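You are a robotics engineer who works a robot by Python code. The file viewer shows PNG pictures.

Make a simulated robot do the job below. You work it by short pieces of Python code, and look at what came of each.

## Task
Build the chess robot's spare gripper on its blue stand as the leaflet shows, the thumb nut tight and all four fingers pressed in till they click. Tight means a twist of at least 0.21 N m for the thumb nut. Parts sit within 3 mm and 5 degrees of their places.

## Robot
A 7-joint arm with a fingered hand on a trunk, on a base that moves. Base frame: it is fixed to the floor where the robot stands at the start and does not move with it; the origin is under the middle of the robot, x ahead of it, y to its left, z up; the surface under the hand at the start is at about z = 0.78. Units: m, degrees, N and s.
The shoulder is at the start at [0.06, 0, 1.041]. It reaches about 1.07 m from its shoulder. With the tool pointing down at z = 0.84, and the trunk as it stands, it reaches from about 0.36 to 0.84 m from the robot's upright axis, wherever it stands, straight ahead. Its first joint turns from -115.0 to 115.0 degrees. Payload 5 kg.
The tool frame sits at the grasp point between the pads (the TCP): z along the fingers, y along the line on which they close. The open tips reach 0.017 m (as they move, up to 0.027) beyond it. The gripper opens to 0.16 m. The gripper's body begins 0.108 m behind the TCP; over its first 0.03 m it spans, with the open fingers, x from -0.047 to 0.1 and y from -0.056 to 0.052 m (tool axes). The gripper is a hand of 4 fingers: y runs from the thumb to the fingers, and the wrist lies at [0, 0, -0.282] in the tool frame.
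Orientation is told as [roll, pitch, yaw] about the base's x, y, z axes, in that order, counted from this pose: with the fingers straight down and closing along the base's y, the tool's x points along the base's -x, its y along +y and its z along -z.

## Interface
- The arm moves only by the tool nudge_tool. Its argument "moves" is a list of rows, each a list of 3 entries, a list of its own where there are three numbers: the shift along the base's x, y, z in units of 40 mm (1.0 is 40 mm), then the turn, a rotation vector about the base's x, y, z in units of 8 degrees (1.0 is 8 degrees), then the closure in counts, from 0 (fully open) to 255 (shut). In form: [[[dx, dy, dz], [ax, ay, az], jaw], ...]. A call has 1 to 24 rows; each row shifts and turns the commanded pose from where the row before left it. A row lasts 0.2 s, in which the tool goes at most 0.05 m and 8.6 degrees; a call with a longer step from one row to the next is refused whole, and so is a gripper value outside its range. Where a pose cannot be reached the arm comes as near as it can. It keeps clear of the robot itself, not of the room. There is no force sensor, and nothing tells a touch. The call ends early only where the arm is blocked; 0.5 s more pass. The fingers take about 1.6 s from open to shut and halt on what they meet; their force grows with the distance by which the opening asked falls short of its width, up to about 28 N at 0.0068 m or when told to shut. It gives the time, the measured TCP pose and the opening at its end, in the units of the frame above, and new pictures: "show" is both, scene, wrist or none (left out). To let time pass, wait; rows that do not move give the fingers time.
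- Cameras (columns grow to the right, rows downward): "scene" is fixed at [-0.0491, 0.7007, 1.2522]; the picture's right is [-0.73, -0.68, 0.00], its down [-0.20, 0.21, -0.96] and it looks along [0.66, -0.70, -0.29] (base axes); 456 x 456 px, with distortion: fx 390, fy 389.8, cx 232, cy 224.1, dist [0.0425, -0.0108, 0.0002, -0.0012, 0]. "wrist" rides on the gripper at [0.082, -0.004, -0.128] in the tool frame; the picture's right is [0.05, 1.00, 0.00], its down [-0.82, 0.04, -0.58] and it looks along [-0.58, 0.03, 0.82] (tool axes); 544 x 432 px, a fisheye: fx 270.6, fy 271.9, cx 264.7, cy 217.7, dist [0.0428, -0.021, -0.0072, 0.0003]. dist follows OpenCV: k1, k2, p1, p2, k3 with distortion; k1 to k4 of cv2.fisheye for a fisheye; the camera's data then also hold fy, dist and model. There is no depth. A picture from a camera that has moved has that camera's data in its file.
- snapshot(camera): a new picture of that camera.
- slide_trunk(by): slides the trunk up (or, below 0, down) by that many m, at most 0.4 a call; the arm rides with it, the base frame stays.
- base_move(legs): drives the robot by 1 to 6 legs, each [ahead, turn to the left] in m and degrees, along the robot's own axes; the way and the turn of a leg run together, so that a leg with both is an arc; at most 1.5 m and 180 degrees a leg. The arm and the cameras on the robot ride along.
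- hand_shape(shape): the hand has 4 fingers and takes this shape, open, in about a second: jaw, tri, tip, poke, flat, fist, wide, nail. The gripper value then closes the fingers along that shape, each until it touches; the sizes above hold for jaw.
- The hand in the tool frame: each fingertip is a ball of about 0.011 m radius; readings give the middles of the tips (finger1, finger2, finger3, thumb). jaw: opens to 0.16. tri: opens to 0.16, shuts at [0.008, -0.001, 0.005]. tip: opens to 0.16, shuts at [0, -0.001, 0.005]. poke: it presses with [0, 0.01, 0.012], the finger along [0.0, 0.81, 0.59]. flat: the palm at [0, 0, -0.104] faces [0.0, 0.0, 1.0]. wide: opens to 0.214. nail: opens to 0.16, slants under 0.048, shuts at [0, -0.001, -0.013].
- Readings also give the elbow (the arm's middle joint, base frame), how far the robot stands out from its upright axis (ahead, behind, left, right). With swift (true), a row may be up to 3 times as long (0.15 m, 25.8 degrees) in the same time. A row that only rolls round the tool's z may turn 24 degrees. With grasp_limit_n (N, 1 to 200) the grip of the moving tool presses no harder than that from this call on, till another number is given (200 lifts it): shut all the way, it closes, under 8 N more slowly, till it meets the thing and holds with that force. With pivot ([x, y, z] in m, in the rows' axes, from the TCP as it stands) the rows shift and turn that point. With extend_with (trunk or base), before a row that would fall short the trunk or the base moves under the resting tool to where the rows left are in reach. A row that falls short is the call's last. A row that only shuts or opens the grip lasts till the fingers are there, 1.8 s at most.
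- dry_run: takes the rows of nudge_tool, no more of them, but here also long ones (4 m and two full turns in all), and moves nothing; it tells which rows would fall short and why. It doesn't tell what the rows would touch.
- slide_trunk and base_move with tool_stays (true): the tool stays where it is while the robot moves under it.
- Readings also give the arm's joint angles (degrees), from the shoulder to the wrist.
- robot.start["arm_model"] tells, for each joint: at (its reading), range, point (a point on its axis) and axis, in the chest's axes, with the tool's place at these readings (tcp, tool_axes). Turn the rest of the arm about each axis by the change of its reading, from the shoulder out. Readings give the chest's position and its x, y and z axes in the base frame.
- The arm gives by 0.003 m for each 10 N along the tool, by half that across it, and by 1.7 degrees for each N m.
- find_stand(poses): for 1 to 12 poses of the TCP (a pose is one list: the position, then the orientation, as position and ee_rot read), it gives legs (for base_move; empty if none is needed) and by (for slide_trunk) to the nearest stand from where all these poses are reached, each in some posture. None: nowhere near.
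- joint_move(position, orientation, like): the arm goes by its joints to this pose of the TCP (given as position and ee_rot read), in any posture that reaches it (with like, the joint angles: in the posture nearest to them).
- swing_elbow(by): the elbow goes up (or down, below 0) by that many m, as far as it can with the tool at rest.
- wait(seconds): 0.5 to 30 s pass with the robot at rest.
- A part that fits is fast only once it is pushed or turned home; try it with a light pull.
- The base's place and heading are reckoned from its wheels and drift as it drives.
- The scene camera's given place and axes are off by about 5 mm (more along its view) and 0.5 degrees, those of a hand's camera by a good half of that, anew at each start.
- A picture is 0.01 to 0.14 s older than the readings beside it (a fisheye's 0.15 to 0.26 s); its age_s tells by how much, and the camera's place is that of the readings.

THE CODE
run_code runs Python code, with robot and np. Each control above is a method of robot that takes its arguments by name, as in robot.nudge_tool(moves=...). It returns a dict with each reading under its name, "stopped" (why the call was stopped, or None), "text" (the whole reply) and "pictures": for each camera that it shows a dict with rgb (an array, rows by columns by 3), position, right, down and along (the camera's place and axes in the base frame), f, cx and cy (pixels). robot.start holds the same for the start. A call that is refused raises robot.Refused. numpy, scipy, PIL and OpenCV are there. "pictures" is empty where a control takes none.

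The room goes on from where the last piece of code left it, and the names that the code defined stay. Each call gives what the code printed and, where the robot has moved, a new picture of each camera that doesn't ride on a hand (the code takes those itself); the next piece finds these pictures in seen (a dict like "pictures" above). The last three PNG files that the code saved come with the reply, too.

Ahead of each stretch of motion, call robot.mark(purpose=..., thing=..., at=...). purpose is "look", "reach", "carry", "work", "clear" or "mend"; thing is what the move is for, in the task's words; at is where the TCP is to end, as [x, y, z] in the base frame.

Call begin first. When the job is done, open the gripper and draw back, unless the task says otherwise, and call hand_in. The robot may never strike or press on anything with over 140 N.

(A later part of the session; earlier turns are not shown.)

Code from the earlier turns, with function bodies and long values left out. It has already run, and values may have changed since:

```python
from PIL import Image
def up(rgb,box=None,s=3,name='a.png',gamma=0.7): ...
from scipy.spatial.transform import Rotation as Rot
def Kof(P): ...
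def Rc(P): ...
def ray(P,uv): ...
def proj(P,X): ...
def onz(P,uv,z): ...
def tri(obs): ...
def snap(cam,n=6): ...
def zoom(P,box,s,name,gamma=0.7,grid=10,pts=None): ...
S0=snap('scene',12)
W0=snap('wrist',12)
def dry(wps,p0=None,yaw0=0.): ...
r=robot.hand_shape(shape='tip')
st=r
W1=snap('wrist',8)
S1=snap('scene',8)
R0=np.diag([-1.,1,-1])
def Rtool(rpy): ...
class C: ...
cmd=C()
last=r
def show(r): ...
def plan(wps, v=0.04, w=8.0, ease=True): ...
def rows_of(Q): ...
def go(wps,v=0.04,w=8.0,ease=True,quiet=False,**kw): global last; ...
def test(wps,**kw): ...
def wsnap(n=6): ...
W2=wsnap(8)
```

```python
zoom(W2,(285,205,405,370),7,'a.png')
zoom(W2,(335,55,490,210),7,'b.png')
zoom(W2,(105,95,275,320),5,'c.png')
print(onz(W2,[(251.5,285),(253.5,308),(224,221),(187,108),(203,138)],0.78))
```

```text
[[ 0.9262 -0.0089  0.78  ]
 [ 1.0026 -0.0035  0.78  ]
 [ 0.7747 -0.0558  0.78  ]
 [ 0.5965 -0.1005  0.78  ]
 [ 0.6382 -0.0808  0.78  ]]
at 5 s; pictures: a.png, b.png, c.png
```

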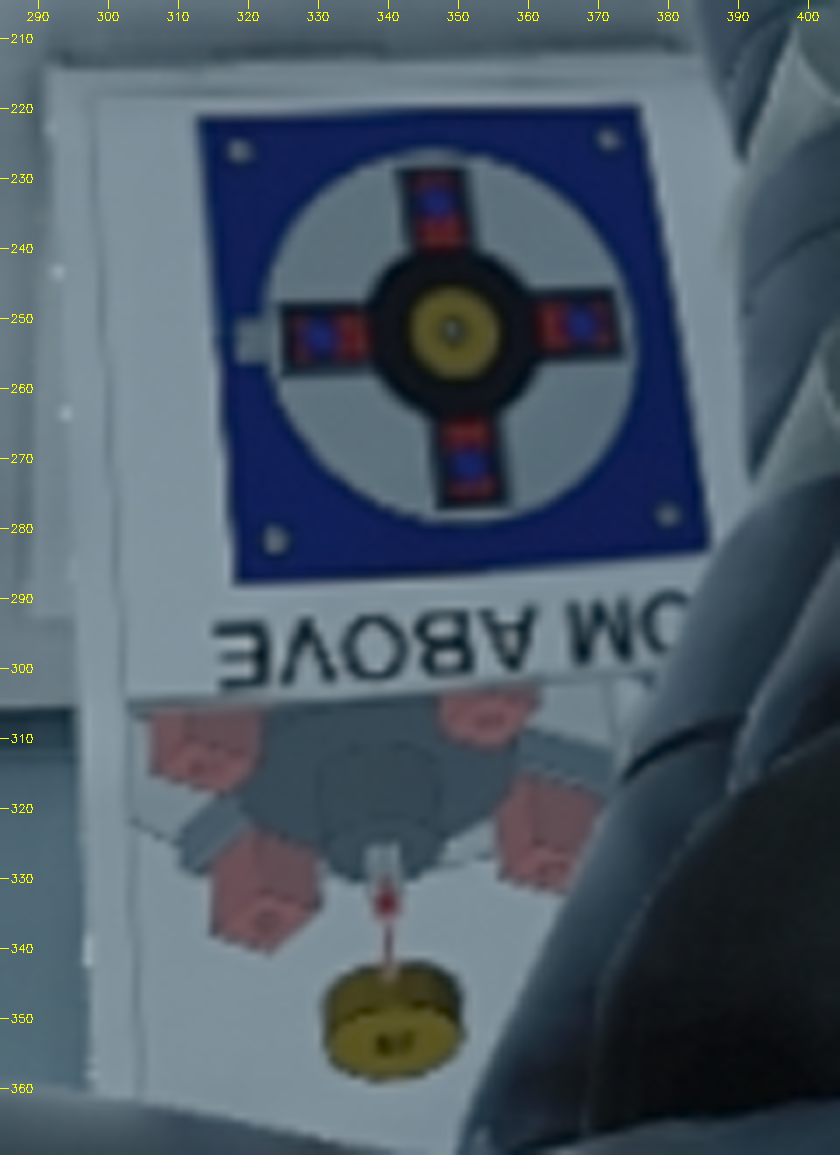

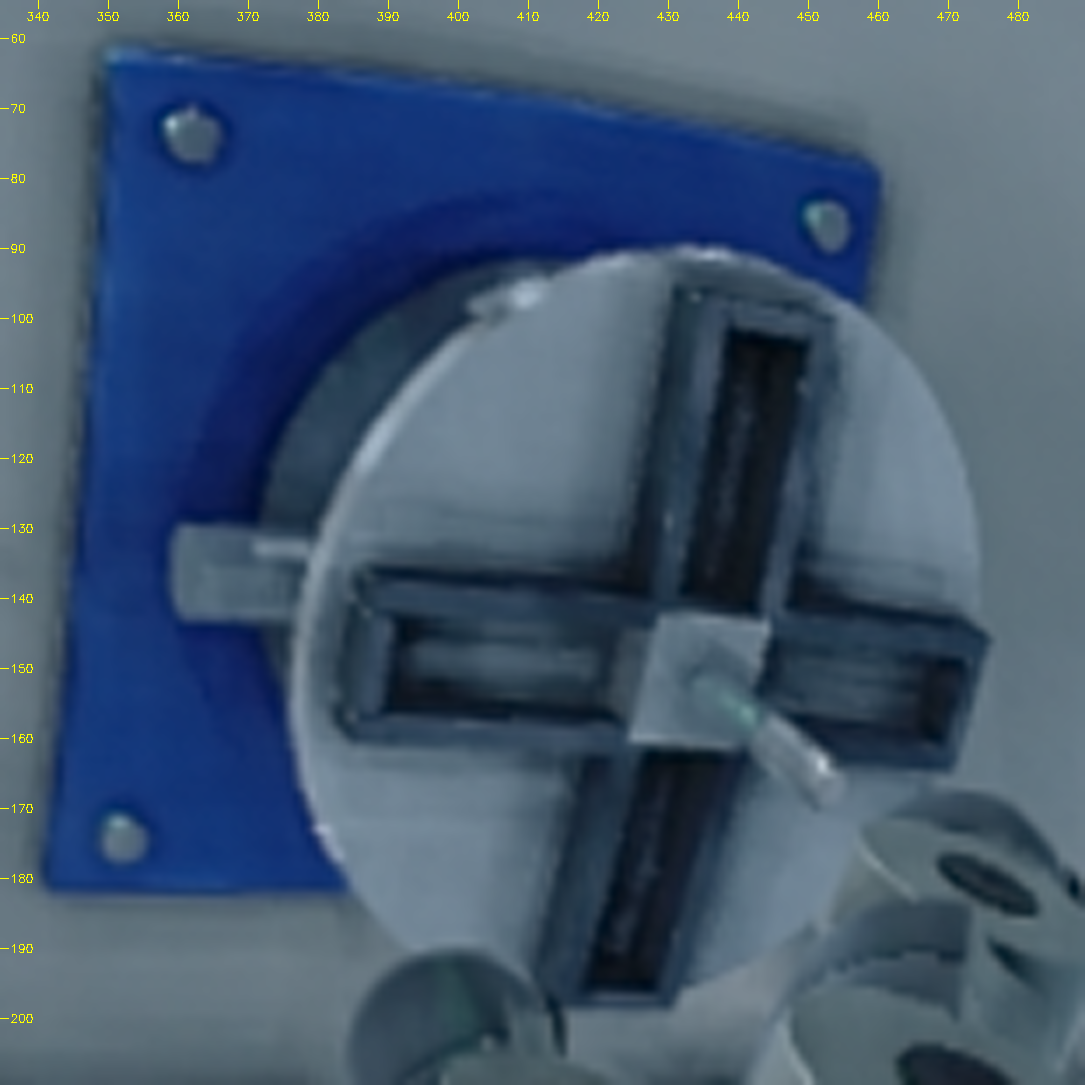

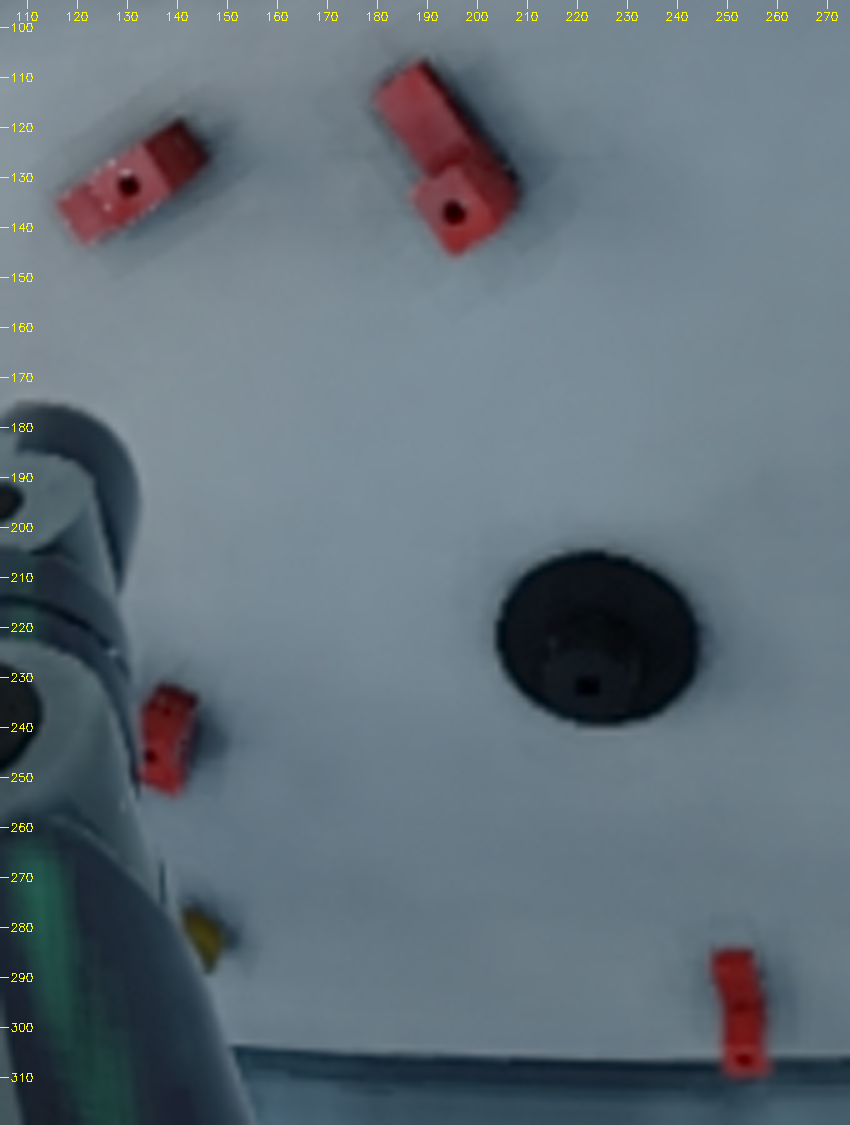

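```python
def toolcam(P):
    R=Rtool(P['rot']); return R.T@(P['position']-P['tcp']), R.T@Rc(P)
for P in (W1,W2): print(toolcam(P))
def ballpts(P,c,rad=0.011,n=40):
    d=c-P['position']; D=np.linalg.norm(d); d/=D; a=np.cross(d,[0.3,0.5,0.8]); a/=np.linalg.norm(a); b=np.cross(d,a)
    t=np.linspace(0,2*np.pi,n,endpoint=False); al=np.arcsin(rad/D)
    return proj(P,P['position']+np.cos(al)*d+np.sin(al)*(np.cos(t)[:,None]*a+np.sin(t)[:,None]*b))
pts=np.vstack([ballpts(W2,W2['tcp']+Rtool(W2['rot'])@t) for t in W2['tips']])
zoom(W2,(60,160,160,280),7,'a.png',pts=pts); zoom(W2,(370,150,500,280),7,'b.png',pts=pts)
for n,a,b,c in [('stud top',(177,268.5),(529.5,260.5),(452,167)),('stud base',(177.5,284),(520.5,248.5),(435,152)),('screw',(220,312.3),(490.3,196.5),(362,74)),('screw2',(178,339),(528.5,197.5),(452.7,87))]:
    print(n,tri([(S0,a),(W0,b),(W2,c)]),tri([(W0,b),(W2,c)]))
print('screw',tri([(W1,(518.5,118.3)),(W2,(362,74))]),tri([(W1,(499,187)),(W2,(352,174.5))]))
print(onz(W2,[(438,101.5),(450.5,103.5),(431.5,141.5),(443.5,142.5),(390.5,142.5),(389.5,156.5),(428.5,142.3),(444.5,143),(424.3,160.5),(418,196),(428.5,196),(473,149),(470,160.5)],0.866))
```

```text
(array([ 0.0803, -0.0027, -0.1276]), array([[ 0.053 , -0.8143, -0.5781],
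       [ 0.9986,  0.0429,  0.0311],
       [-0.0005, -0.5788,  0.8154]]))
(array([ 0.0812, -0.0028, -0.1273]), array([[ 0.0511, -0.8144, -0.5782],
       [ 0.9986,  0.0421,  0.0289],
       [ 0.0007, -0.5788,  0.8153]]))
stud top (array([0.5993, 0.1932, 0.9048]), [array([-0.8, -0.5]), array([-0.4,  0.8]), array([-0.3, -3.4])]) (array([0.6026, 0.1995, 0.9012]), [array([-0.7,  0.7]), array([ 1.2, -1.3])])
stud base (array([0.5987, 0.1942, 0.8679]), [array([-0.9, -0.8]), array([-0.6,  0.2]), array([ 0.2, -2.6])]) (array([0.6004, 0.1964, 0.8674]), [array([-0.6,  0.6]), array([ 1. , -1.2])])
screw (array([0.5365, 0.1184, 0.7866]), [array([-0.1,  0. ]), array([-0.4,  0.6]), array([ 0.4, -1.1])]) (array([0.5368, 0.119 , 0.7858]), [array([-0.5,  0.5]), array([ 0.7, -0.9])])
screw2 (array([0.5241, 0.2569, 0.7874]), [array([-0.8, -0.4]), array([-0.4,  0.2]), array([ 0.1, -1.6])]) (array([0.5252, 0.2594, 0.786 ]), [array([-0.4,  0.3]), array([ 0.7, -0.6])])
screw (array([0.5387, 0.1174, 0.7885]), [array([ 0.1, -0.4]), array([-0.1,  0.6])]) (array([0.6771, 0.1288, 0.7901]), [array([ 0. , -0.2]), array([-0. ,  0.3])])
[[0.5449 0.182  0.866 ]
 [0.5434 0.1996 0.866 ]
 [0.5909 0.1873 0.866 ]
 [0.5893 0.2046 0.866 ]
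 [0.5995 0.1355 0.866 ]
 [0.6156 0.1386 0.866 ]
 [0.5924 0.1835 0.866 ]
 [0.5897 0.2063 0.866 ]
 [0.6148 0.1853 0.866 ]
 [0.6619 0.1936 0.866 ]
 [0.6606 0.2095 0.866 ]
 [0.5894 0.2543 0.866 ]
 [0.6049 0.2559 0.866 ]]
at 5 s; pictures: a.png, b.png
```

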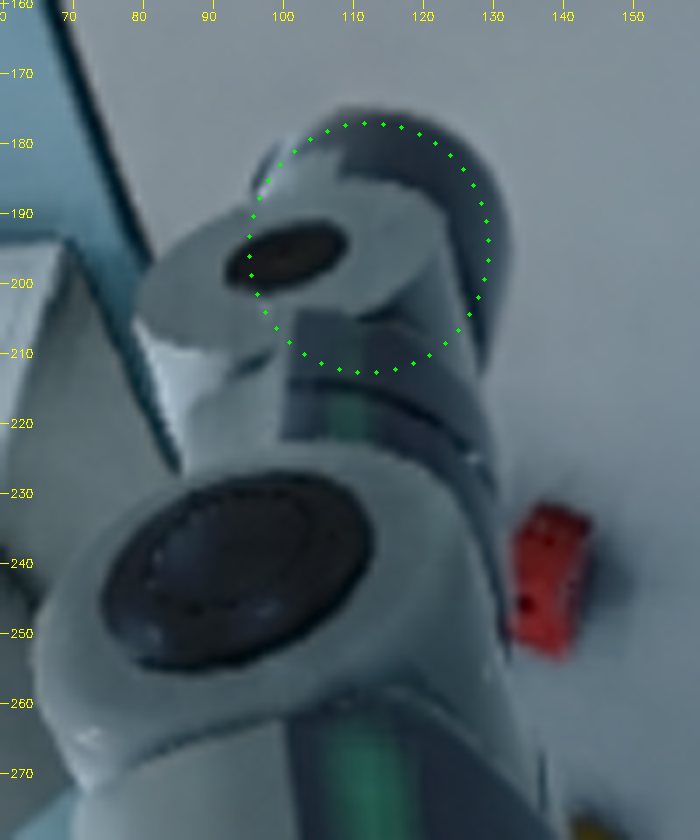

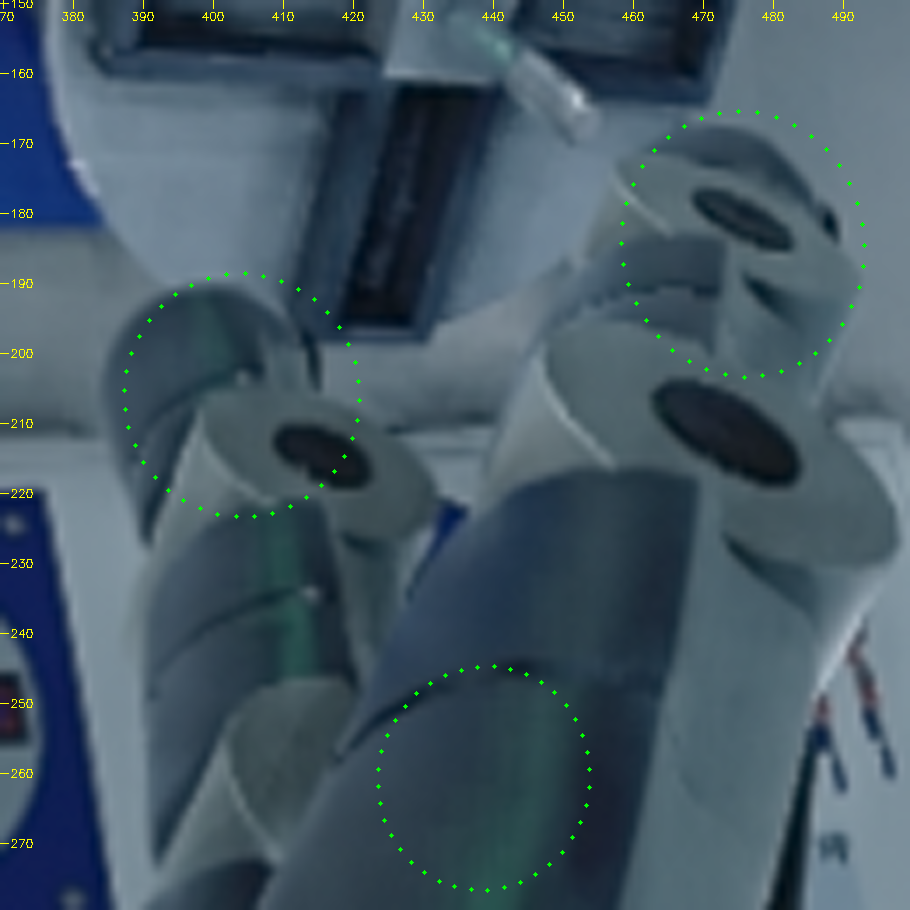

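```python
for i in range(3):
    r=robot.snapshot(camera='wrist'); P=r['pictures']['wrist']
    print(r['text']); print(list(r.keys()), P['position'],P['along'],P['right'])
print(last['text'])
```

```text
taken
['stopped', 'text', 'taken', 'pictures'] [ 0.5193 -0.0024  1.1277] [ 0.5768  0.0265 -0.8164] [-0.0494  0.9987 -0.0024]
taken
['stopped', 'text', 'taken', 'pictures'] [ 0.5193 -0.0024  1.1277] [ 0.5768  0.0265 -0.8164] [-0.0494  0.9987 -0.0024]
taken
['stopped', 'text', 'taken', 'pictures'] [ 0.5193 -0.0024  1.1277] [ 0.5768  0.0265 -0.8164] [-0.0494  0.9987 -0.0024]
clock: 4.9
position: [0.6003, 0.0, 1.0003]
ee_rot: [-0.1, 0.1, -0.1]
width: 0.16
shape: tip
fingertips: [[0.0301, 0.1226, -0.0129], [0.0002, 0.0901, 0.0063], [-0.0301, 0.123, -0.0125], [0.0004, -0.0933, 0.0041]]
joint angles: [27.7, -5.1, 26.6, 122.3, -18.0, 73.3, -112.7]
elbow: [0.2374, 0.0159, 1.427]
joints allow a turn about the tool's z of: [300.0, -60.0]
trunk travel left (down, up): [-0.65, 0.34]
robot x, y, heading: [0.1648, 0.0018, -0.1]
stands out: [0.495, 0.302, 0.345, 0.345]
chest position: [0.1659, -0.0001, 1.0407]
chest axes: [[1.0, -0.0011, -0.0001], [0.0011, 1.0, 0.0001], [0.0001, -0.0001, 1.0]]
at 5 s; pictures: none, as the robot has not moved
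```

```python
from scipy.optimize import least_squares
from scipy.ndimage import map_coordinates, gaussian_filter
def Rz(a): a=np.radians(a); return np.array([[np.cos(a),-np.sin(a),0],[np.sin(a),np.cos(a),0],[0,0,1]])
def seg(a,b,n):
    a=np.array(a,float);b=np.array(b,float); t=((np.arange(n)+.5)/n*0.84+0.08)[:,None]
    return np.c_[a+t*(b-a), np.tile((b-a)/np.linalg.norm(b-a),(n,1))]
def circ(c,r,n):
    t=np.linspace(0,2*np.pi,n,endpoint=False)
    return np.c_[c[0]+r*np.cos(t),c[1]+r*np.sin(t),np.full(n,c[2]),-np.sin(t),np.cos(t),np.zeros(n)]
def hit_box(o,X,lo,hi,eps=2e-4):
    lo=np.array(lo)+eps; hi=np.array(hi)-eps; d=X-o; d=np.where(abs(d)<1e-12,1e-12,d)
    t1=(lo-o)/d; t2=(hi-o)/d; tn=np.minimum(t1,t2).max(1); tf=np.maximum(t1,t2).min(1)
    return (tn<tf)&(tn<1)&(tf>0)
def hit_cyl(o,X,c,r,z0,z1,eps=2e-4):
    r=r-eps;z0+=eps;z1-=eps; d=X-o; oo=o[:2]-np.array(c[:2])
    A=(d[:,:2]**2).sum(1)+1e-15;B=d[:,:2]@oo;Cc=oo@oo-r*r; D=B*B-A*Cc; s=np.sqrt(np.maximum(D,0))
    ta=(-B-s)/A;tb=(-B+s)/A; dz=np.where(abs(d[:,2])<1e-12,1e-12,d[:,2]); u1=(z0-o[2])/dz;u2=(z1-o[2])/dz
    tn=np.maximum(ta,np.minimum(u1,u2)); tf=np.minimum(tb,np.maximum(u1,u2))
    return (D>0)&(tn<tf)&(tn<1)&(tf>0)
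def jaw_local(D):
    a,w,H,Lf,wf,hf=D; w=w/2;wf=wf/2; E=[]
    for s in (1,-1):
        E+=[seg((-a,s*w,H),(a,s*w,H),6),seg((s*a,-w,H),(s*a,w,H),6),seg((a,s*w,0),(a,s*w,H),8),seg((-a,s*w,hf),(-a,s*w,H),6),
            seg((-Lf,s*wf,hf),(-a,s*wf,hf),10),seg((-Lf,s*wf,0),(a,s*wf,0),14),seg((-Lf,s*wf,0),(-Lf,s*wf,hf),3)]
    E+=[seg((-Lf,-wf,hf),(-Lf,wf,hf),6),seg((-Lf,-wf,0),(-Lf,wf,0),6),seg((a,-wf,0),(a,wf,0),6)]
    return np.vstack(E)
def jaw_boxes(D):
    a,w,H,Lf,wf,hf=D; return [((-a,-w/2,0),(a,w/2,H)),((-Lf,-wf/2,0),(a,wf/2,hf))]
def xf(E,R,t): return np.c_[E[:,:3]@R.T+t,E[:,3:]@R.T]
def jaw_vis(P,D,R,t,sil=True):
    E=jaw_local(D); o=R.T@(P['position']-t); X=E[:,:3]
    occ=lambda X,e: np.any([hit_box(o,X,*b,eps=e) for b in jaw_boxes(D)],0)
    v=~occ(X,2e-4)
    if sil:
        n=np.cross(X-o,E[:,3:]); n/=np.linalg.norm(n,axis=1,keepdims=True)
        far=lambda X:o+(X-o)*2
        v&=occ(far(X+n*4e-4),0)^occ(far(X-n*4e-4),0)
    return v
def uvn(P,E):
    u=proj(P,E[:,:3]); t=proj(P,E[:,:3]+E[:,3:]*1e-4)-u; t/=np.linalg.norm(t,axis=1,keepdims=True)+1e-12
    return u,np.c_[-t[:,1],t[:,0]]
def search(P,u,n,rng=3,img=None,thr=3):
    im=P['rgb'] if img is None else img
    if im.ndim==2: im=im[...,None]
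    s=np.arange(-rng-1,rng+1.01,0.25); t=np.c_[-n[:,1],n[:,0]]; prof=0
    for k in (-0.8,0,0.8):
        q=u[:,None]+s[None,:,None]*n[:,None]+k*t[:,None]
        prof=prof+np.stack([map_coordinates(im[...,c],[q[...,1],q[...,0]],order=3,mode='nearest',prefilter=False) for c in range(im.shape[2])],-1)/3
    g=np.linalg.norm(prof[:,4:]-prof[:,:-4],axis=-1); ss=s[2:-2]
    gw=g*np.exp(-0.5*(ss/(rng*1.0))**2)
    pk=np.zeros_like(g,bool); pk[:,1:-1]=(g[:,1:-1]>=g[:,:-2])&(g[:,1:-1]>g[:,2:])
    i=np.clip(np.argmax(gw*pk,1),1,len(ss)-2); j=np.arange(len(u)); a,b,c=g[j,i-1],g[j,i],g[j,i+1]
    off=ss[i]+0.25*np.clip(0.5*(a-c)/(a-2*b+c-1e-9),-1,1)
    H,Wd=im.shape[:2]
    ok=pk[j,i]&(b>thr)&(u[:,0]>3)&(u[:,0]<Wd-4)&(u[:,1]>3)&(u[:,1]<H-4)
    return u+off[:,None]*n,ok,b
def efit(items,x0,prior=None,rngs=(4,3,2,1.5),fs=0.4,verbose=True):
    # items(x)-> list of (P,E); vis via items(x,True)-> list of masks
    x=np.array(x0,float)
    for rg in rngs:
        L=items(x); V=items(x,True); M=[]
        for (P,E),v in zip(L,V):
            u,n=uvn(P,E); m,ok,g=search(P,u,n,rg,P.get('feat')); ok&=v
            if 'mask' in P:
                ui=np.clip(np.round(u).astype(int),0,[P['mask'].shape[1]-1,P['mask'].shape[0]-1]); ok&=~P['mask'][ui[:,1],ui[:,0]]
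            M.append((m[ok],n[ok],ok))
        def res(x,pr=True):
            r=[((proj(P,E[ok,:3])-m)*n).sum(1) if ok.any() else np.zeros(0) for (P,E),(m,n,ok) in zip(items(x),M)]
            if not pr: return r
            r=np.concatenate(r); r=np.sign(r)*np.sqrt(np.log1p((r/fs)**2))
            return np.r_[r,prior(x)] if prior else r
        sol=least_squares(res,x,x_scale='jac',max_nfev=25,diff_step=None); x=sol.x
    rr=res(x,False)
    try: sd=np.sqrt(np.diag(np.linalg.inv(sol.jac.T@sol.jac)))
    except Exception: sd=None
    if verbose: print('n',[len(a) for a in rr],'med',[round(float(np.median(abs(a))),2) if len(a) else None for a in rr])
    return x,sd
def overlay(P,Es,name,s=8,pad=10,gamma=0.7):
    u=np.vstack([proj(P,E[:,:3]) for E in Es]); H,Wd=P['rgb'].shape[:2]
    box=(int(max(0,u[:,0].min()-pad)),int(max(0,u[:,1].min()-pad)),int(min(Wd,u[:,0].max()+pad)),int(min(H,u[:,1].max()+pad)))
    s=min(s,1100/max(box[2]-box[0],box[3]-box[1])); zoom(P,box,s,name,gamma=gamma,pts=u)
def montage(names,out):
    ims=[Image.open(n) for n in names]; H=max(i.height for i in ims); M=Image.new('RGB',(sum(i.width for i in ims),H)); x=0
    for i in ims: M.paste(i,(x,0)); x+=i.width
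    M.save(out)
print(tri([(W1,(425.5,148.5)),(W2,(195.3,137))]),tri([(W1,(373.5,133.5)),(W2,(130,131.7))]),tri([(W1,(324.5,246.5)),(W2,(134.5,246))]))
print('hub',tri([(S0,(204.6,260.5)),(W2,(222.3,231.6))]))
D0=[0.008,0.016,0.026,0.037,0.015,0.008]
def items(x,vis=False):
    D=x[:6]; out=[]
    for k,(P,j) in enumerate([(W1,0),(W2,0),(W1,1),(W2,1)]):
        p=x[6+3*j:9+3*j]; t=np.r_[p[0],p[1],x[12]]+np.r_[x[13:15]*(P is W1),0]; R=Rz(p[2])
        out.append(jaw_vis(P,D,R,t) if vis else (P,xf(jaw_local(D),R,t)))
    return out
x0=np.r_[D0,0.629,-0.083,25,0.624,-0.168,108,0.78,0,0]
x,sd=efit(items,x0,prior=lambda x:x[13:15]/0.001); print(x,sd)
for i,((P,E),v) in enumerate(zip(items(x),items(x,True))): overlay(P,[E[v]],f't{i}.png',s=7)
montage([f't{i}.png' for i in range(4)],'a.png')
```

```text
(array([ 0.6287, -0.0857,  0.8024]), [array([-0. ,  0.4]), array([-0. , -0.4])]) (array([ 0.6185, -0.1751,  0.8038]), [array([-0.1,  0.9]), array([-0.1, -0.9])]) (array([ 0.815 , -0.2105,  0.8062]), [array([0. , 0.7]), array([ 0. , -0.7])])
hub (array([ 0.7789, -0.0568,  0.8   ]), [array([-0.4, -0.2]), array([-0.4, -0.7])])
n [54, 63, 52, 46] med [0.18, 0.17, 0.27, 0.33]
[  0.0093   0.0174   0.026    0.0368   0.0159   0.0096   0.6294  -0.0845
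  32.1577   0.6232  -0.1708 111.0416   0.7765  -0.0007  -0.    ] [0.0002 0.0003 0.0006 0.0002 0.0003 0.0007 0.0004 0.0003 0.4044 0.0004
 0.0006 0.4934 0.0012 0.0002 0.001 ]
at 5 s; pictures: t2.png, t3.png, a.png
```

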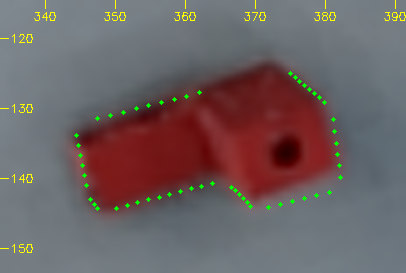

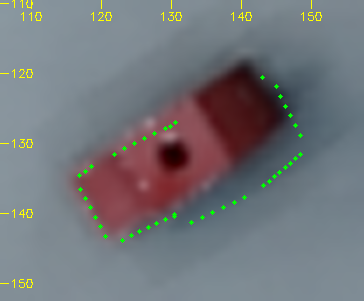

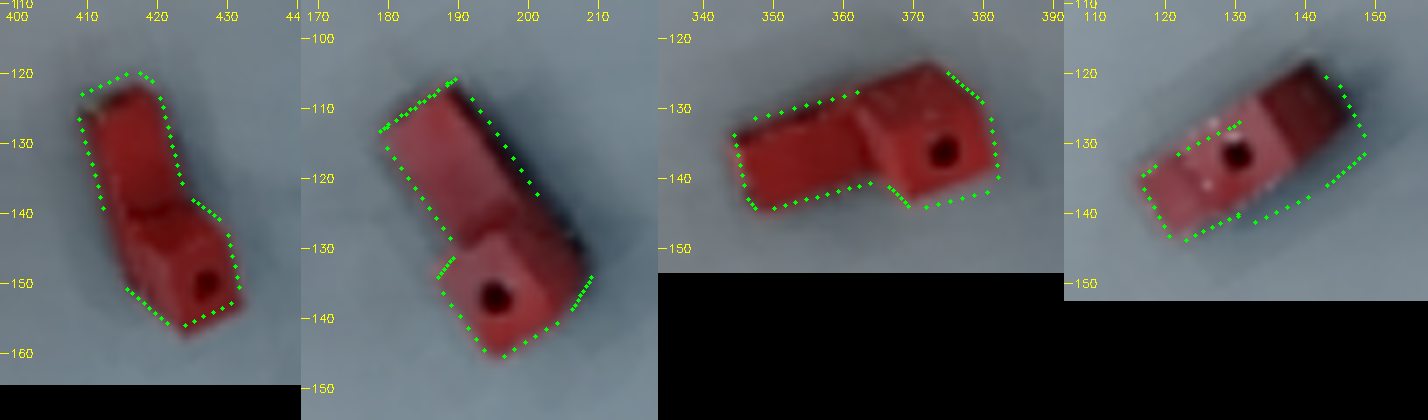

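```python
robot.mark(purpose='reach',thing='red jaw 1',at=[0.6287,-0.0857,0.805])
go([([0.6287,-0.0857,0.86],25,185)],v=0.03,w=6)
robot.wait(seconds=0.5) if False else None
W3=wsnap(8); S3=snap('scene',8)
pts=np.vstack([ballpts(W3,W3['tcp']+Rtool(W3['rot'])@t) for t in W3['tips']])
zoom(W3,(0,0,544,432),2,'a.png',grid=20); zoom(W3,(190,120,340,270),7,'b.png',pts=pts); zoom(S3,(190,150,330,300),7,'c.png')
print(last['text'])
```

```text
t 6.8 pos [0.6306, -0.0835, 0.8606] rot [-0.2, 0.2, 25.0] w 0.0756 stop None | cmd [ 0.6287 -0.0857  0.86  ] 25.0 185
  q [34.1, 13.7, 24.6, 125.9, -21.7, 48.9, -131.3] tips [-0.0001, 0.0388, 0.0064] [0.0002, -0.0575, 0.0042] trunk 1.0406
clock: 6.8
position: [0.6306, -0.0835, 0.8606]
ee_rot: [-0.2, 0.2, 25.0]
width: 0.0756
shape: tip
fingertips: [[0.0299, 0.119, -0.0101], [-0.0001, 0.0388, 0.0064], [-0.0294, 0.1197, -0.0095], [0.0002, -0.0575, 0.0042]]
joint angles: [34.1, 13.7, 24.6, 125.9, -21.7, 48.9, -131.3]
elbow: [0.338, -0.0576, 1.4087]
joints allow a turn about the tool's z of: [320.0, -70.0]
trunk travel left (down, up): [-0.65, 0.34]
robot x, y, heading: [0.1648, 0.0018, -0.1]
stands out: [0.521, 0.302, 0.345, 0.345]
chest position: [0.1659, -0.0001, 1.0406]
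chest axes: [[1.0, -0.0011, -0.0001], [0.0011, 1.0, 0.0001], [0.0001, -0.0001, 1.0]]
at 7 s; pictures: scene, a.png, b.png, c.png
```

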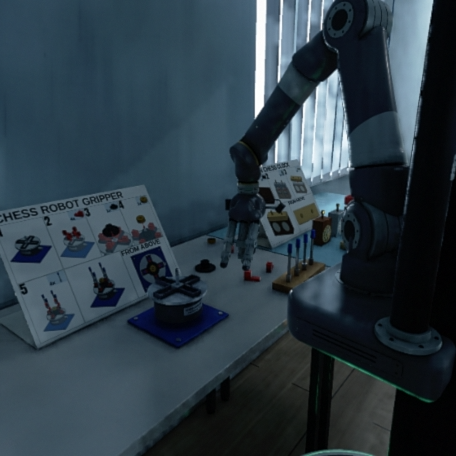

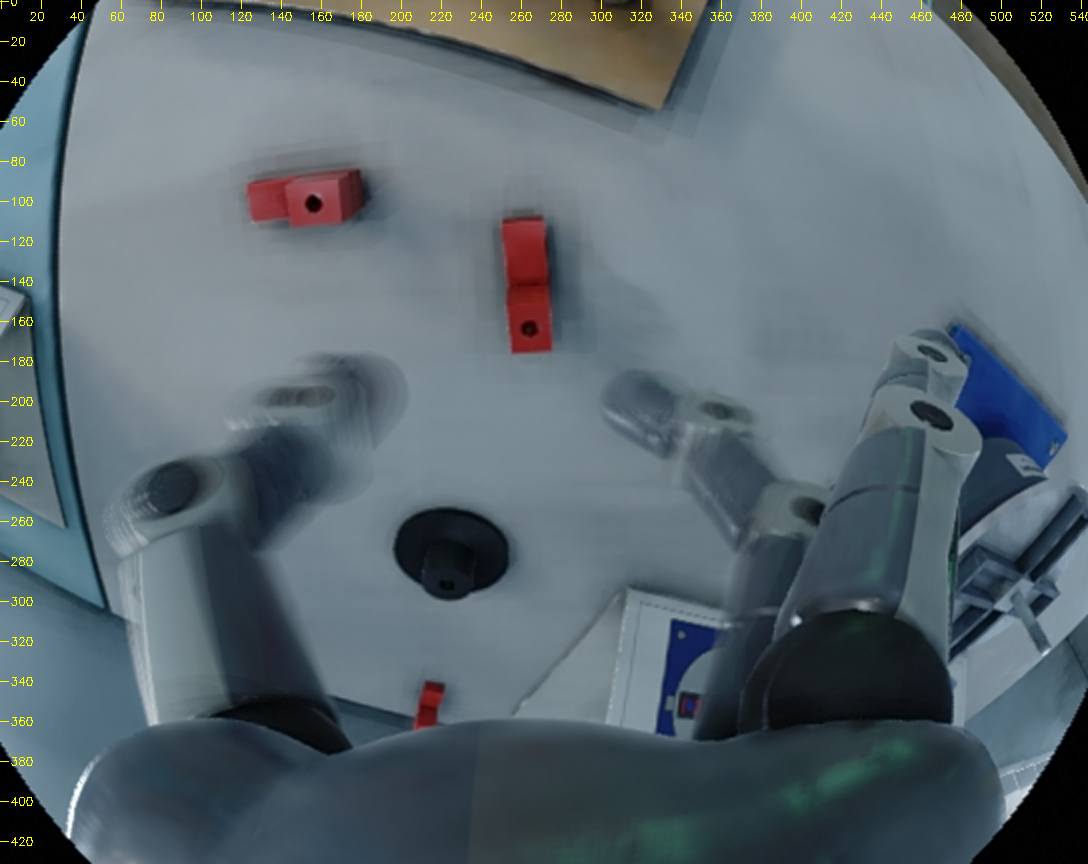

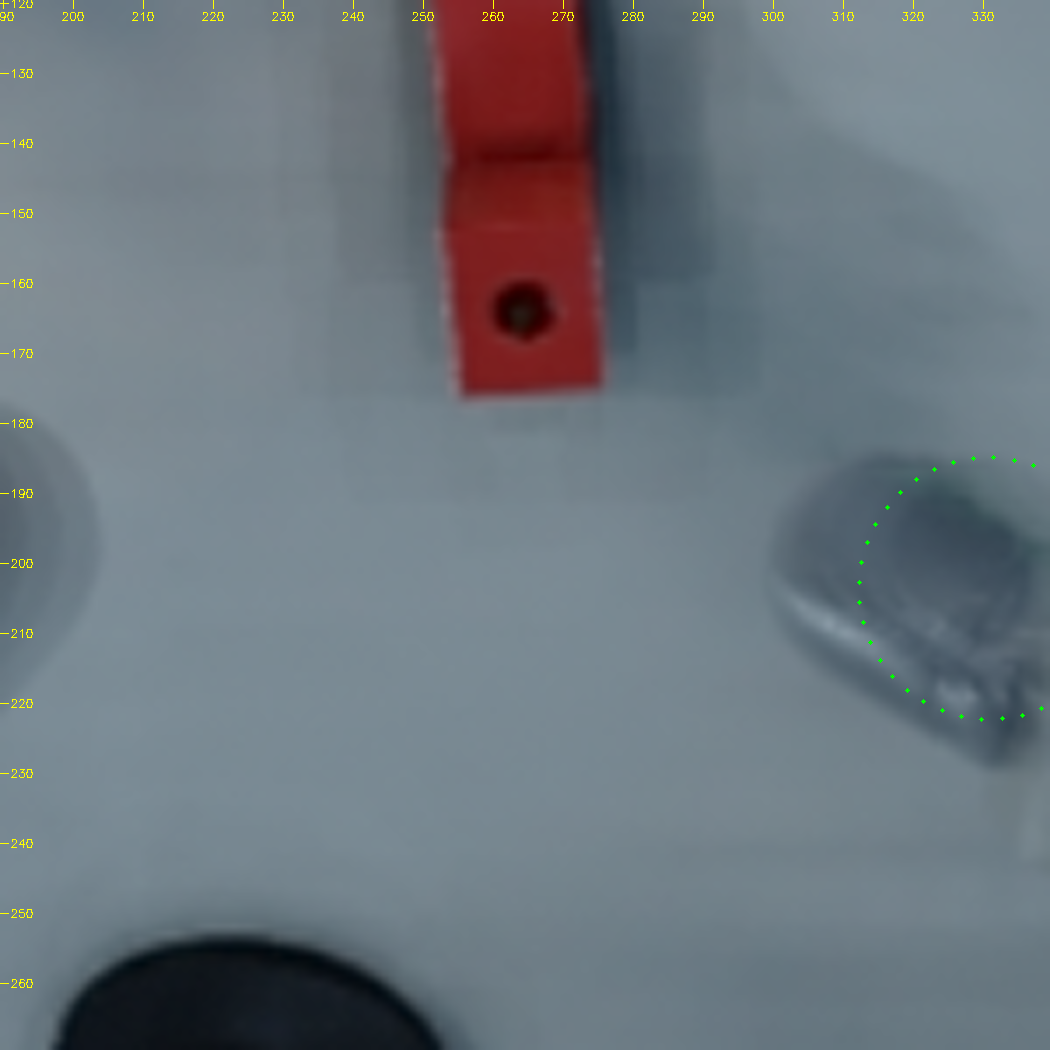

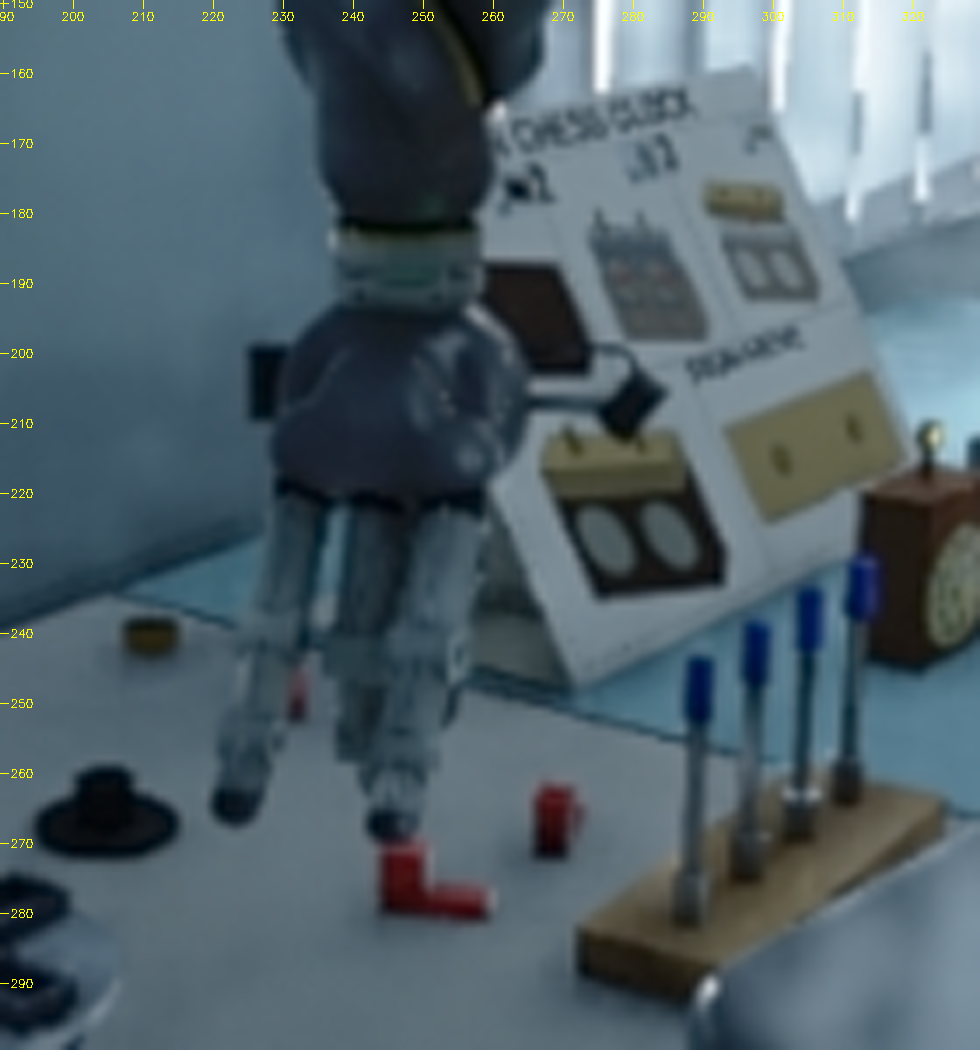

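```python
def settle(t=0.5):
    global last
    last=robot.wait(seconds=t); show(last); return last
settle(); W3=wsnap(8); print(toolcam(W3)[0], W3['position'])
def jaw_local(D):
    a,w,H,Lf,hf=D; w=w/2; E=[]
    for s in (1,-1):
        E+=[seg((-a,s*w,H),(a,s*w,H),6),seg((s*a,-w,H),(s*a,w,H),6),seg((a,s*w,0),(a,s*w,H),8),seg((-a,s*w,hf),(-a,s*w,H),6),
            seg((-Lf,s*w,hf),(-a,s*w,hf),10),seg((-Lf,s*w,0),(a,s*w,0),14),seg((-Lf,s*w,0),(-Lf,s*w,hf),3)]
    E+=[seg((-Lf,-w,hf),(-Lf,w,hf),6),seg((-Lf,-w,0),(-Lf,w,0),6),seg((a,-w,0),(a,w,0),6)]
    return np.vstack(E)
def jaw_boxes(D):
    a,w,H,Lf,hf=D; return [((-a,-w/2,0),(a,w/2,H)),((-Lf,-w/2,0),(a,w/2,hf))]
def jaw_vis(P,D,R,t,sil=True):
    E=jaw_local(D); o=R.T@(P['position']-t); X=E[:,:3]; B=jaw_boxes(D)
    occ=lambda X,e: np.any([hit_box(o,X,*b,eps=e) for b in B],0)
    v=~occ(X,2e-5)
    if sil:
        n=np.cross(X-o,E[:,3:]); n/=np.linalg.norm(n,axis=1,keepdims=True)
        far=lambda X:o+(X-o)*2
        v&=occ(far(X+n*1e-4),0)^occ(far(X-n*1e-4),0)
    return v
def redfeat(P):
    im=P['rgb']; P['feat']=(im[...,0]-0.5*(im[...,1]+im[...,2])); return P
h1=tri([(W1,(426,149.5)),(W2,(195.3,137)),(W3,(264.4,163.9))]); h2=tri([(W1,(373.8,136.3)),(W2,(130.2,131.7)),(W3,(156.3,101))]); print(h1,h2)
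views=[(W1,0),(W2,0),(W3,0),(W1,1),(W2,1),(W3,1)]
def items(x,vis=False):
    D=x[:5]; out=[]
    for k,(P,j) in enumerate(views):
        p=x[5+3*j:8+3*j]; t=np.r_[p[0],p[1],x[11]]+x[12:15]*(P is W1)+x[15:18]*(P is W2); R=Rz(p[2])
        out.append(jaw_vis(P,D,R,t) if vis else (P,xf(jaw_local(D),R,t)))
    return out
x0=np.r_[0.009,0.015,0.024,0.036,0.008,h1[0][:2],26,h2[0][:2],112,0.779,np.zeros(6)]
x,sd=efit(items,x0,prior=lambda x:x[12:18]/0.001,rngs=(3,2,1.5,1.5)); print(x,sd)
for i,((P,E),v) in enumerate(zip(items(x),items(x,True))): overlay(P,[E[v]],f't{i}.png',s=7)
montage([f't{i}.png' for i in range(3)],'a.png');montage([f't{i}.png' for i in range(3,6)],'b.png')
pts=np.vstack([ballpts(W3,W3['tcp']+Rtool(W3['rot'])@t) for t in W3['tips']])
zoom(W3,(130,140,380,280),4.5,'c.png',pts=pts)
```

```text
t 7.9 pos [0.6305, -0.0833, 0.8609] rot [-0.1, 0.1, 25.0] w 0.0449 stop None | cmd [ 0.6287 -0.0857  0.86  ] 25.0 185
  q [34.0, 13.6, 24.6, 126.0, -21.6, 48.8, -131.2] tips [-0.0001, 0.0323, 0.0057] [-0.0002, -0.0351, 0.0048] trunk 1.0406
[ 0.0814 -0.0043 -0.1266] [ 0.5586 -0.1213  0.9876]
(array([ 0.6293, -0.0851,  0.8041]), [array([0.2, 0.3]), array([0.2, 0.5]), array([-0. , -1.5])]) (array([ 0.6204, -0.1743,  0.8047]), [array([ 0.1, -0.3]), array([0.2, 0.7]), array([-0.1, -0.9])])
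n [59, 55, 64, 59, 78, 51] med [0.12, 0.2, 0.19, 0.11, 0.23, 0.15]
[  0.0101   0.0156   0.0276   0.0352   0.0094   0.6296  -0.0848  32.4876
   0.6211  -0.174  117.8805   0.7772  -0.0005   0.0003   0.0001  -0.0013
  -0.0001  -0.0001] [0.0001 0.0001 0.0004 0.0002 0.0004 0.0003 0.0002 0.1962 0.0003 0.0002
 0.2028 0.0009 0.0002 0.0007 0.0006 0.0002 0.0004 0.0007]
at 8 s; pictures: scene, a.png, b.png, c.png
```

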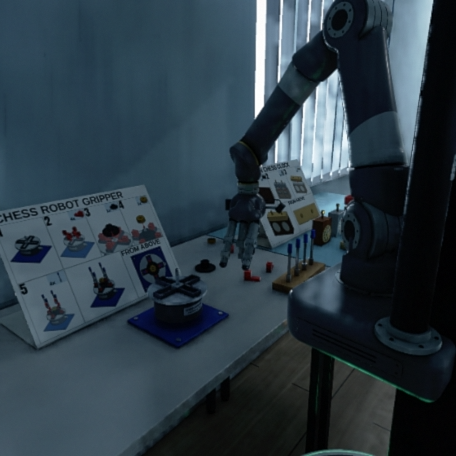

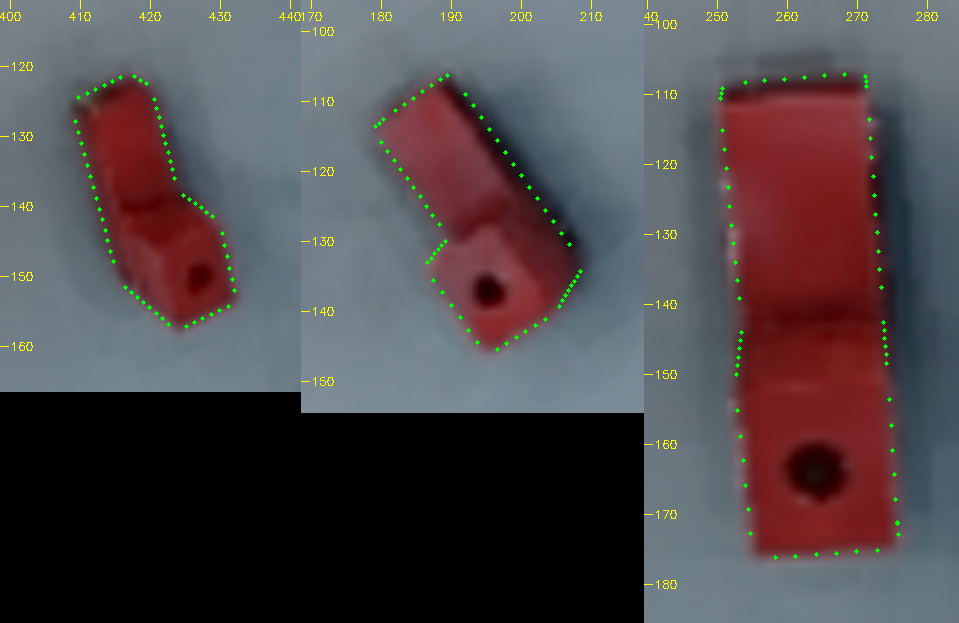

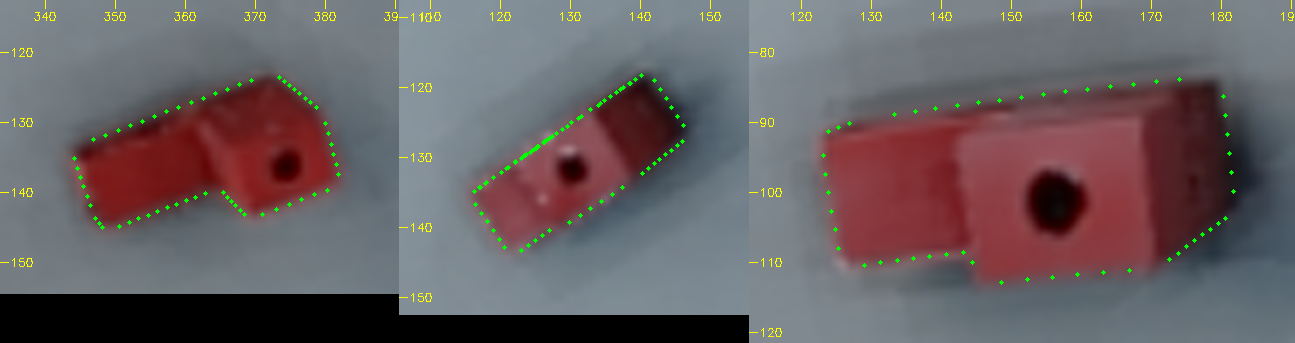

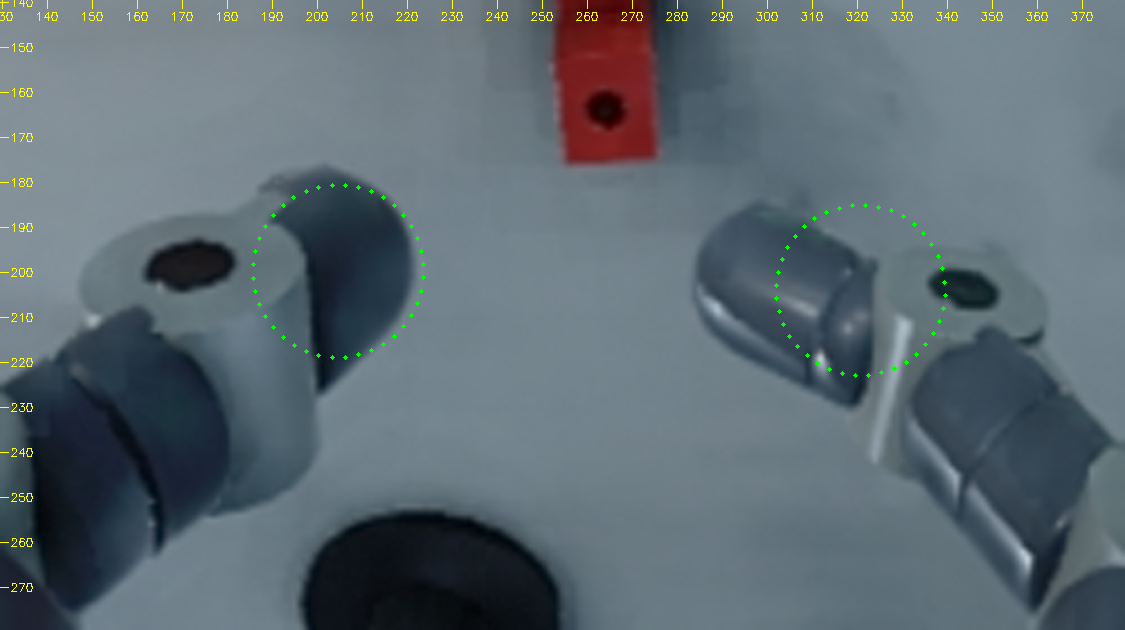

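```python
xJ=x.copy()
P=wsnap(3); zoom(P,(100,120,460,380),3,'a.png',grid=20,pts=pts)
print(abs(P['rgb']-W3['rgb'])[180:230,280:340].mean())
S3=snap('scene',8); zoom(S3,(205,190,295,290),10,'b.png',pts=proj(S3,[W3['tcp']+Rtool(W3['rot'])@t for t in W3['tips']]))
```

```text
1.1896388888888891
at 8 s; pictures: a.png, b.png
```

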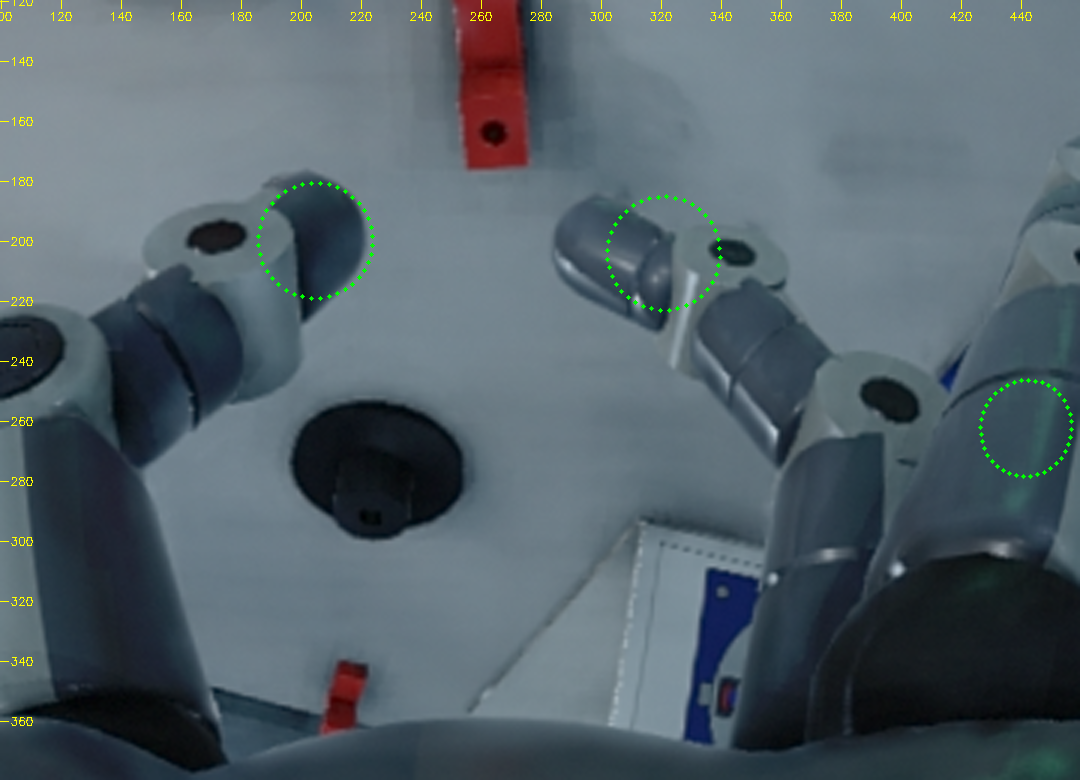

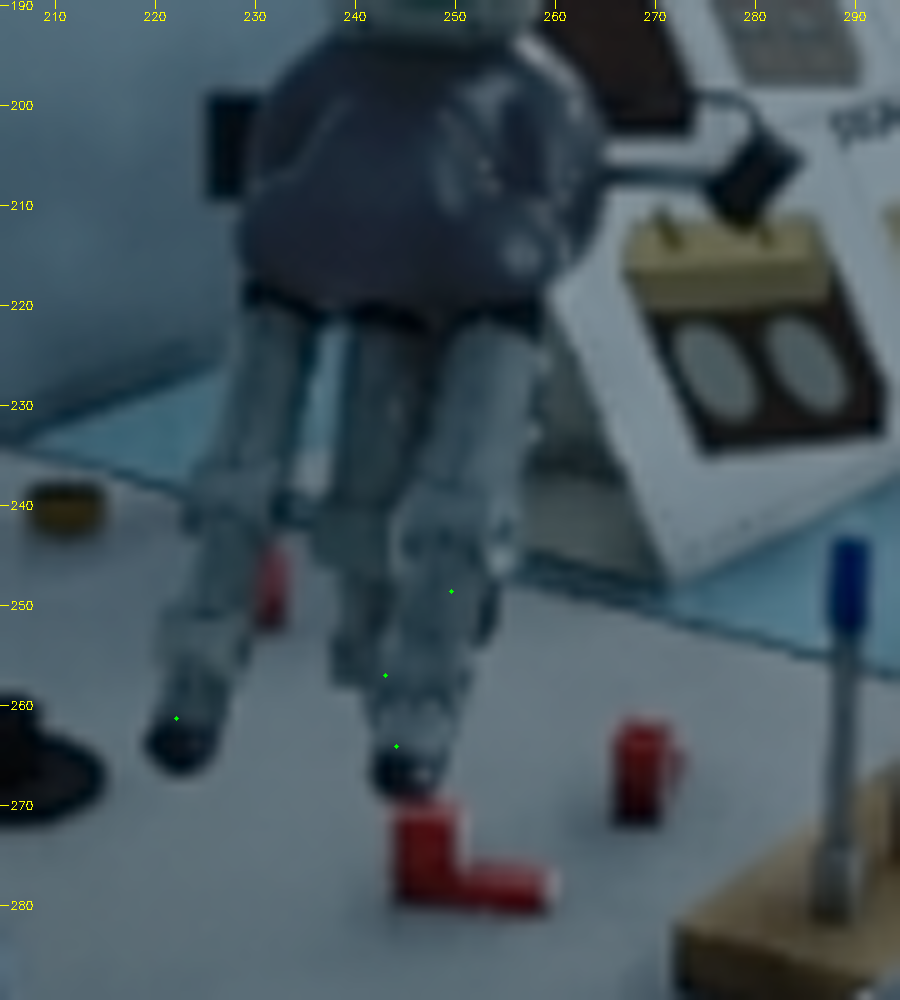

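```python
MT=np.array([0.0814,-0.0036,-0.1272])
def sync(P=None):
    p=np.array(last['position'],float)
    if P is not None: p=0.5*(p+P['position']-Rtool(last['ee_rot'])@MT)
    y=last['ee_rot'][2]; y+=360*round((cmd.yaw-y)/360)
    print('sync',np.round((p-cmd.p)*1000,1),round(y-cmd.yaw,2)); cmd.p=p; cmd.yaw=y
def jw(w): return int(round(255*(1-w/0.16)))
def ydir(yaw): return Rz(yaw)[:,1]
def xdir(yaw): return Rz(yaw)[:,0]
sync(W3)
tgt=np.array([0.6296,-0.0848,0.805])+0.001*ydir(32.5)
go([(tgt+[0,0,0.025],32.5,185),(tgt,32.5,190)],v=0.015,w=4)
W4=wsnap(4)
go([(tgt,32.5,jw(0.028))],quiet=True)
W4b=wsnap(1)
go([(tgt,32.5,255)],grasp_limit_n=12)
W5=wsnap(6)
for i,P in enumerate((W4,W4b,W5)):
    pts=np.vstack([ballpts(P,P['tcp']+Rtool(P['rot'])@t) for t in P['tips'][[1,3]]]) if i!=1 else None
    zoom(P,(190,120,340,260),6,'abc'[i]+'.png',pts=pts)
```

```text
sync [1.9 2.1 0.6] 0.0
t 9.3 pos [0.629, -0.085, 0.8049] rot [-0.1, 0.4, 32.2] w 0.0417 stop None | cmd [ 0.6291 -0.084   0.805 ] 32.5 190
  q [32.7, 20.6, 23.3, 127.6, -25.0, 39.9, -131.2] tips [0.0001, 0.0308, 0.0056] [-0.0002, -0.0342, 0.0042] trunk 1.0406
t 12.2 pos [0.6289, -0.0849, 0.8051] rot [-0.1, 0.3, 32.2] w 0.0 stop None | cmd [ 0.6291 -0.084   0.805 ] 32.5 255
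  q [32.7, 20.5, 23.3, 127.6, -25.0, 39.9, -131.2] tips [0.0002, 0.0104, 0.0065] [0.0001, -0.009, 0.0052] trunk 1.0406
at 12 s; pictures: scene, a.png, b.png, c.png
```

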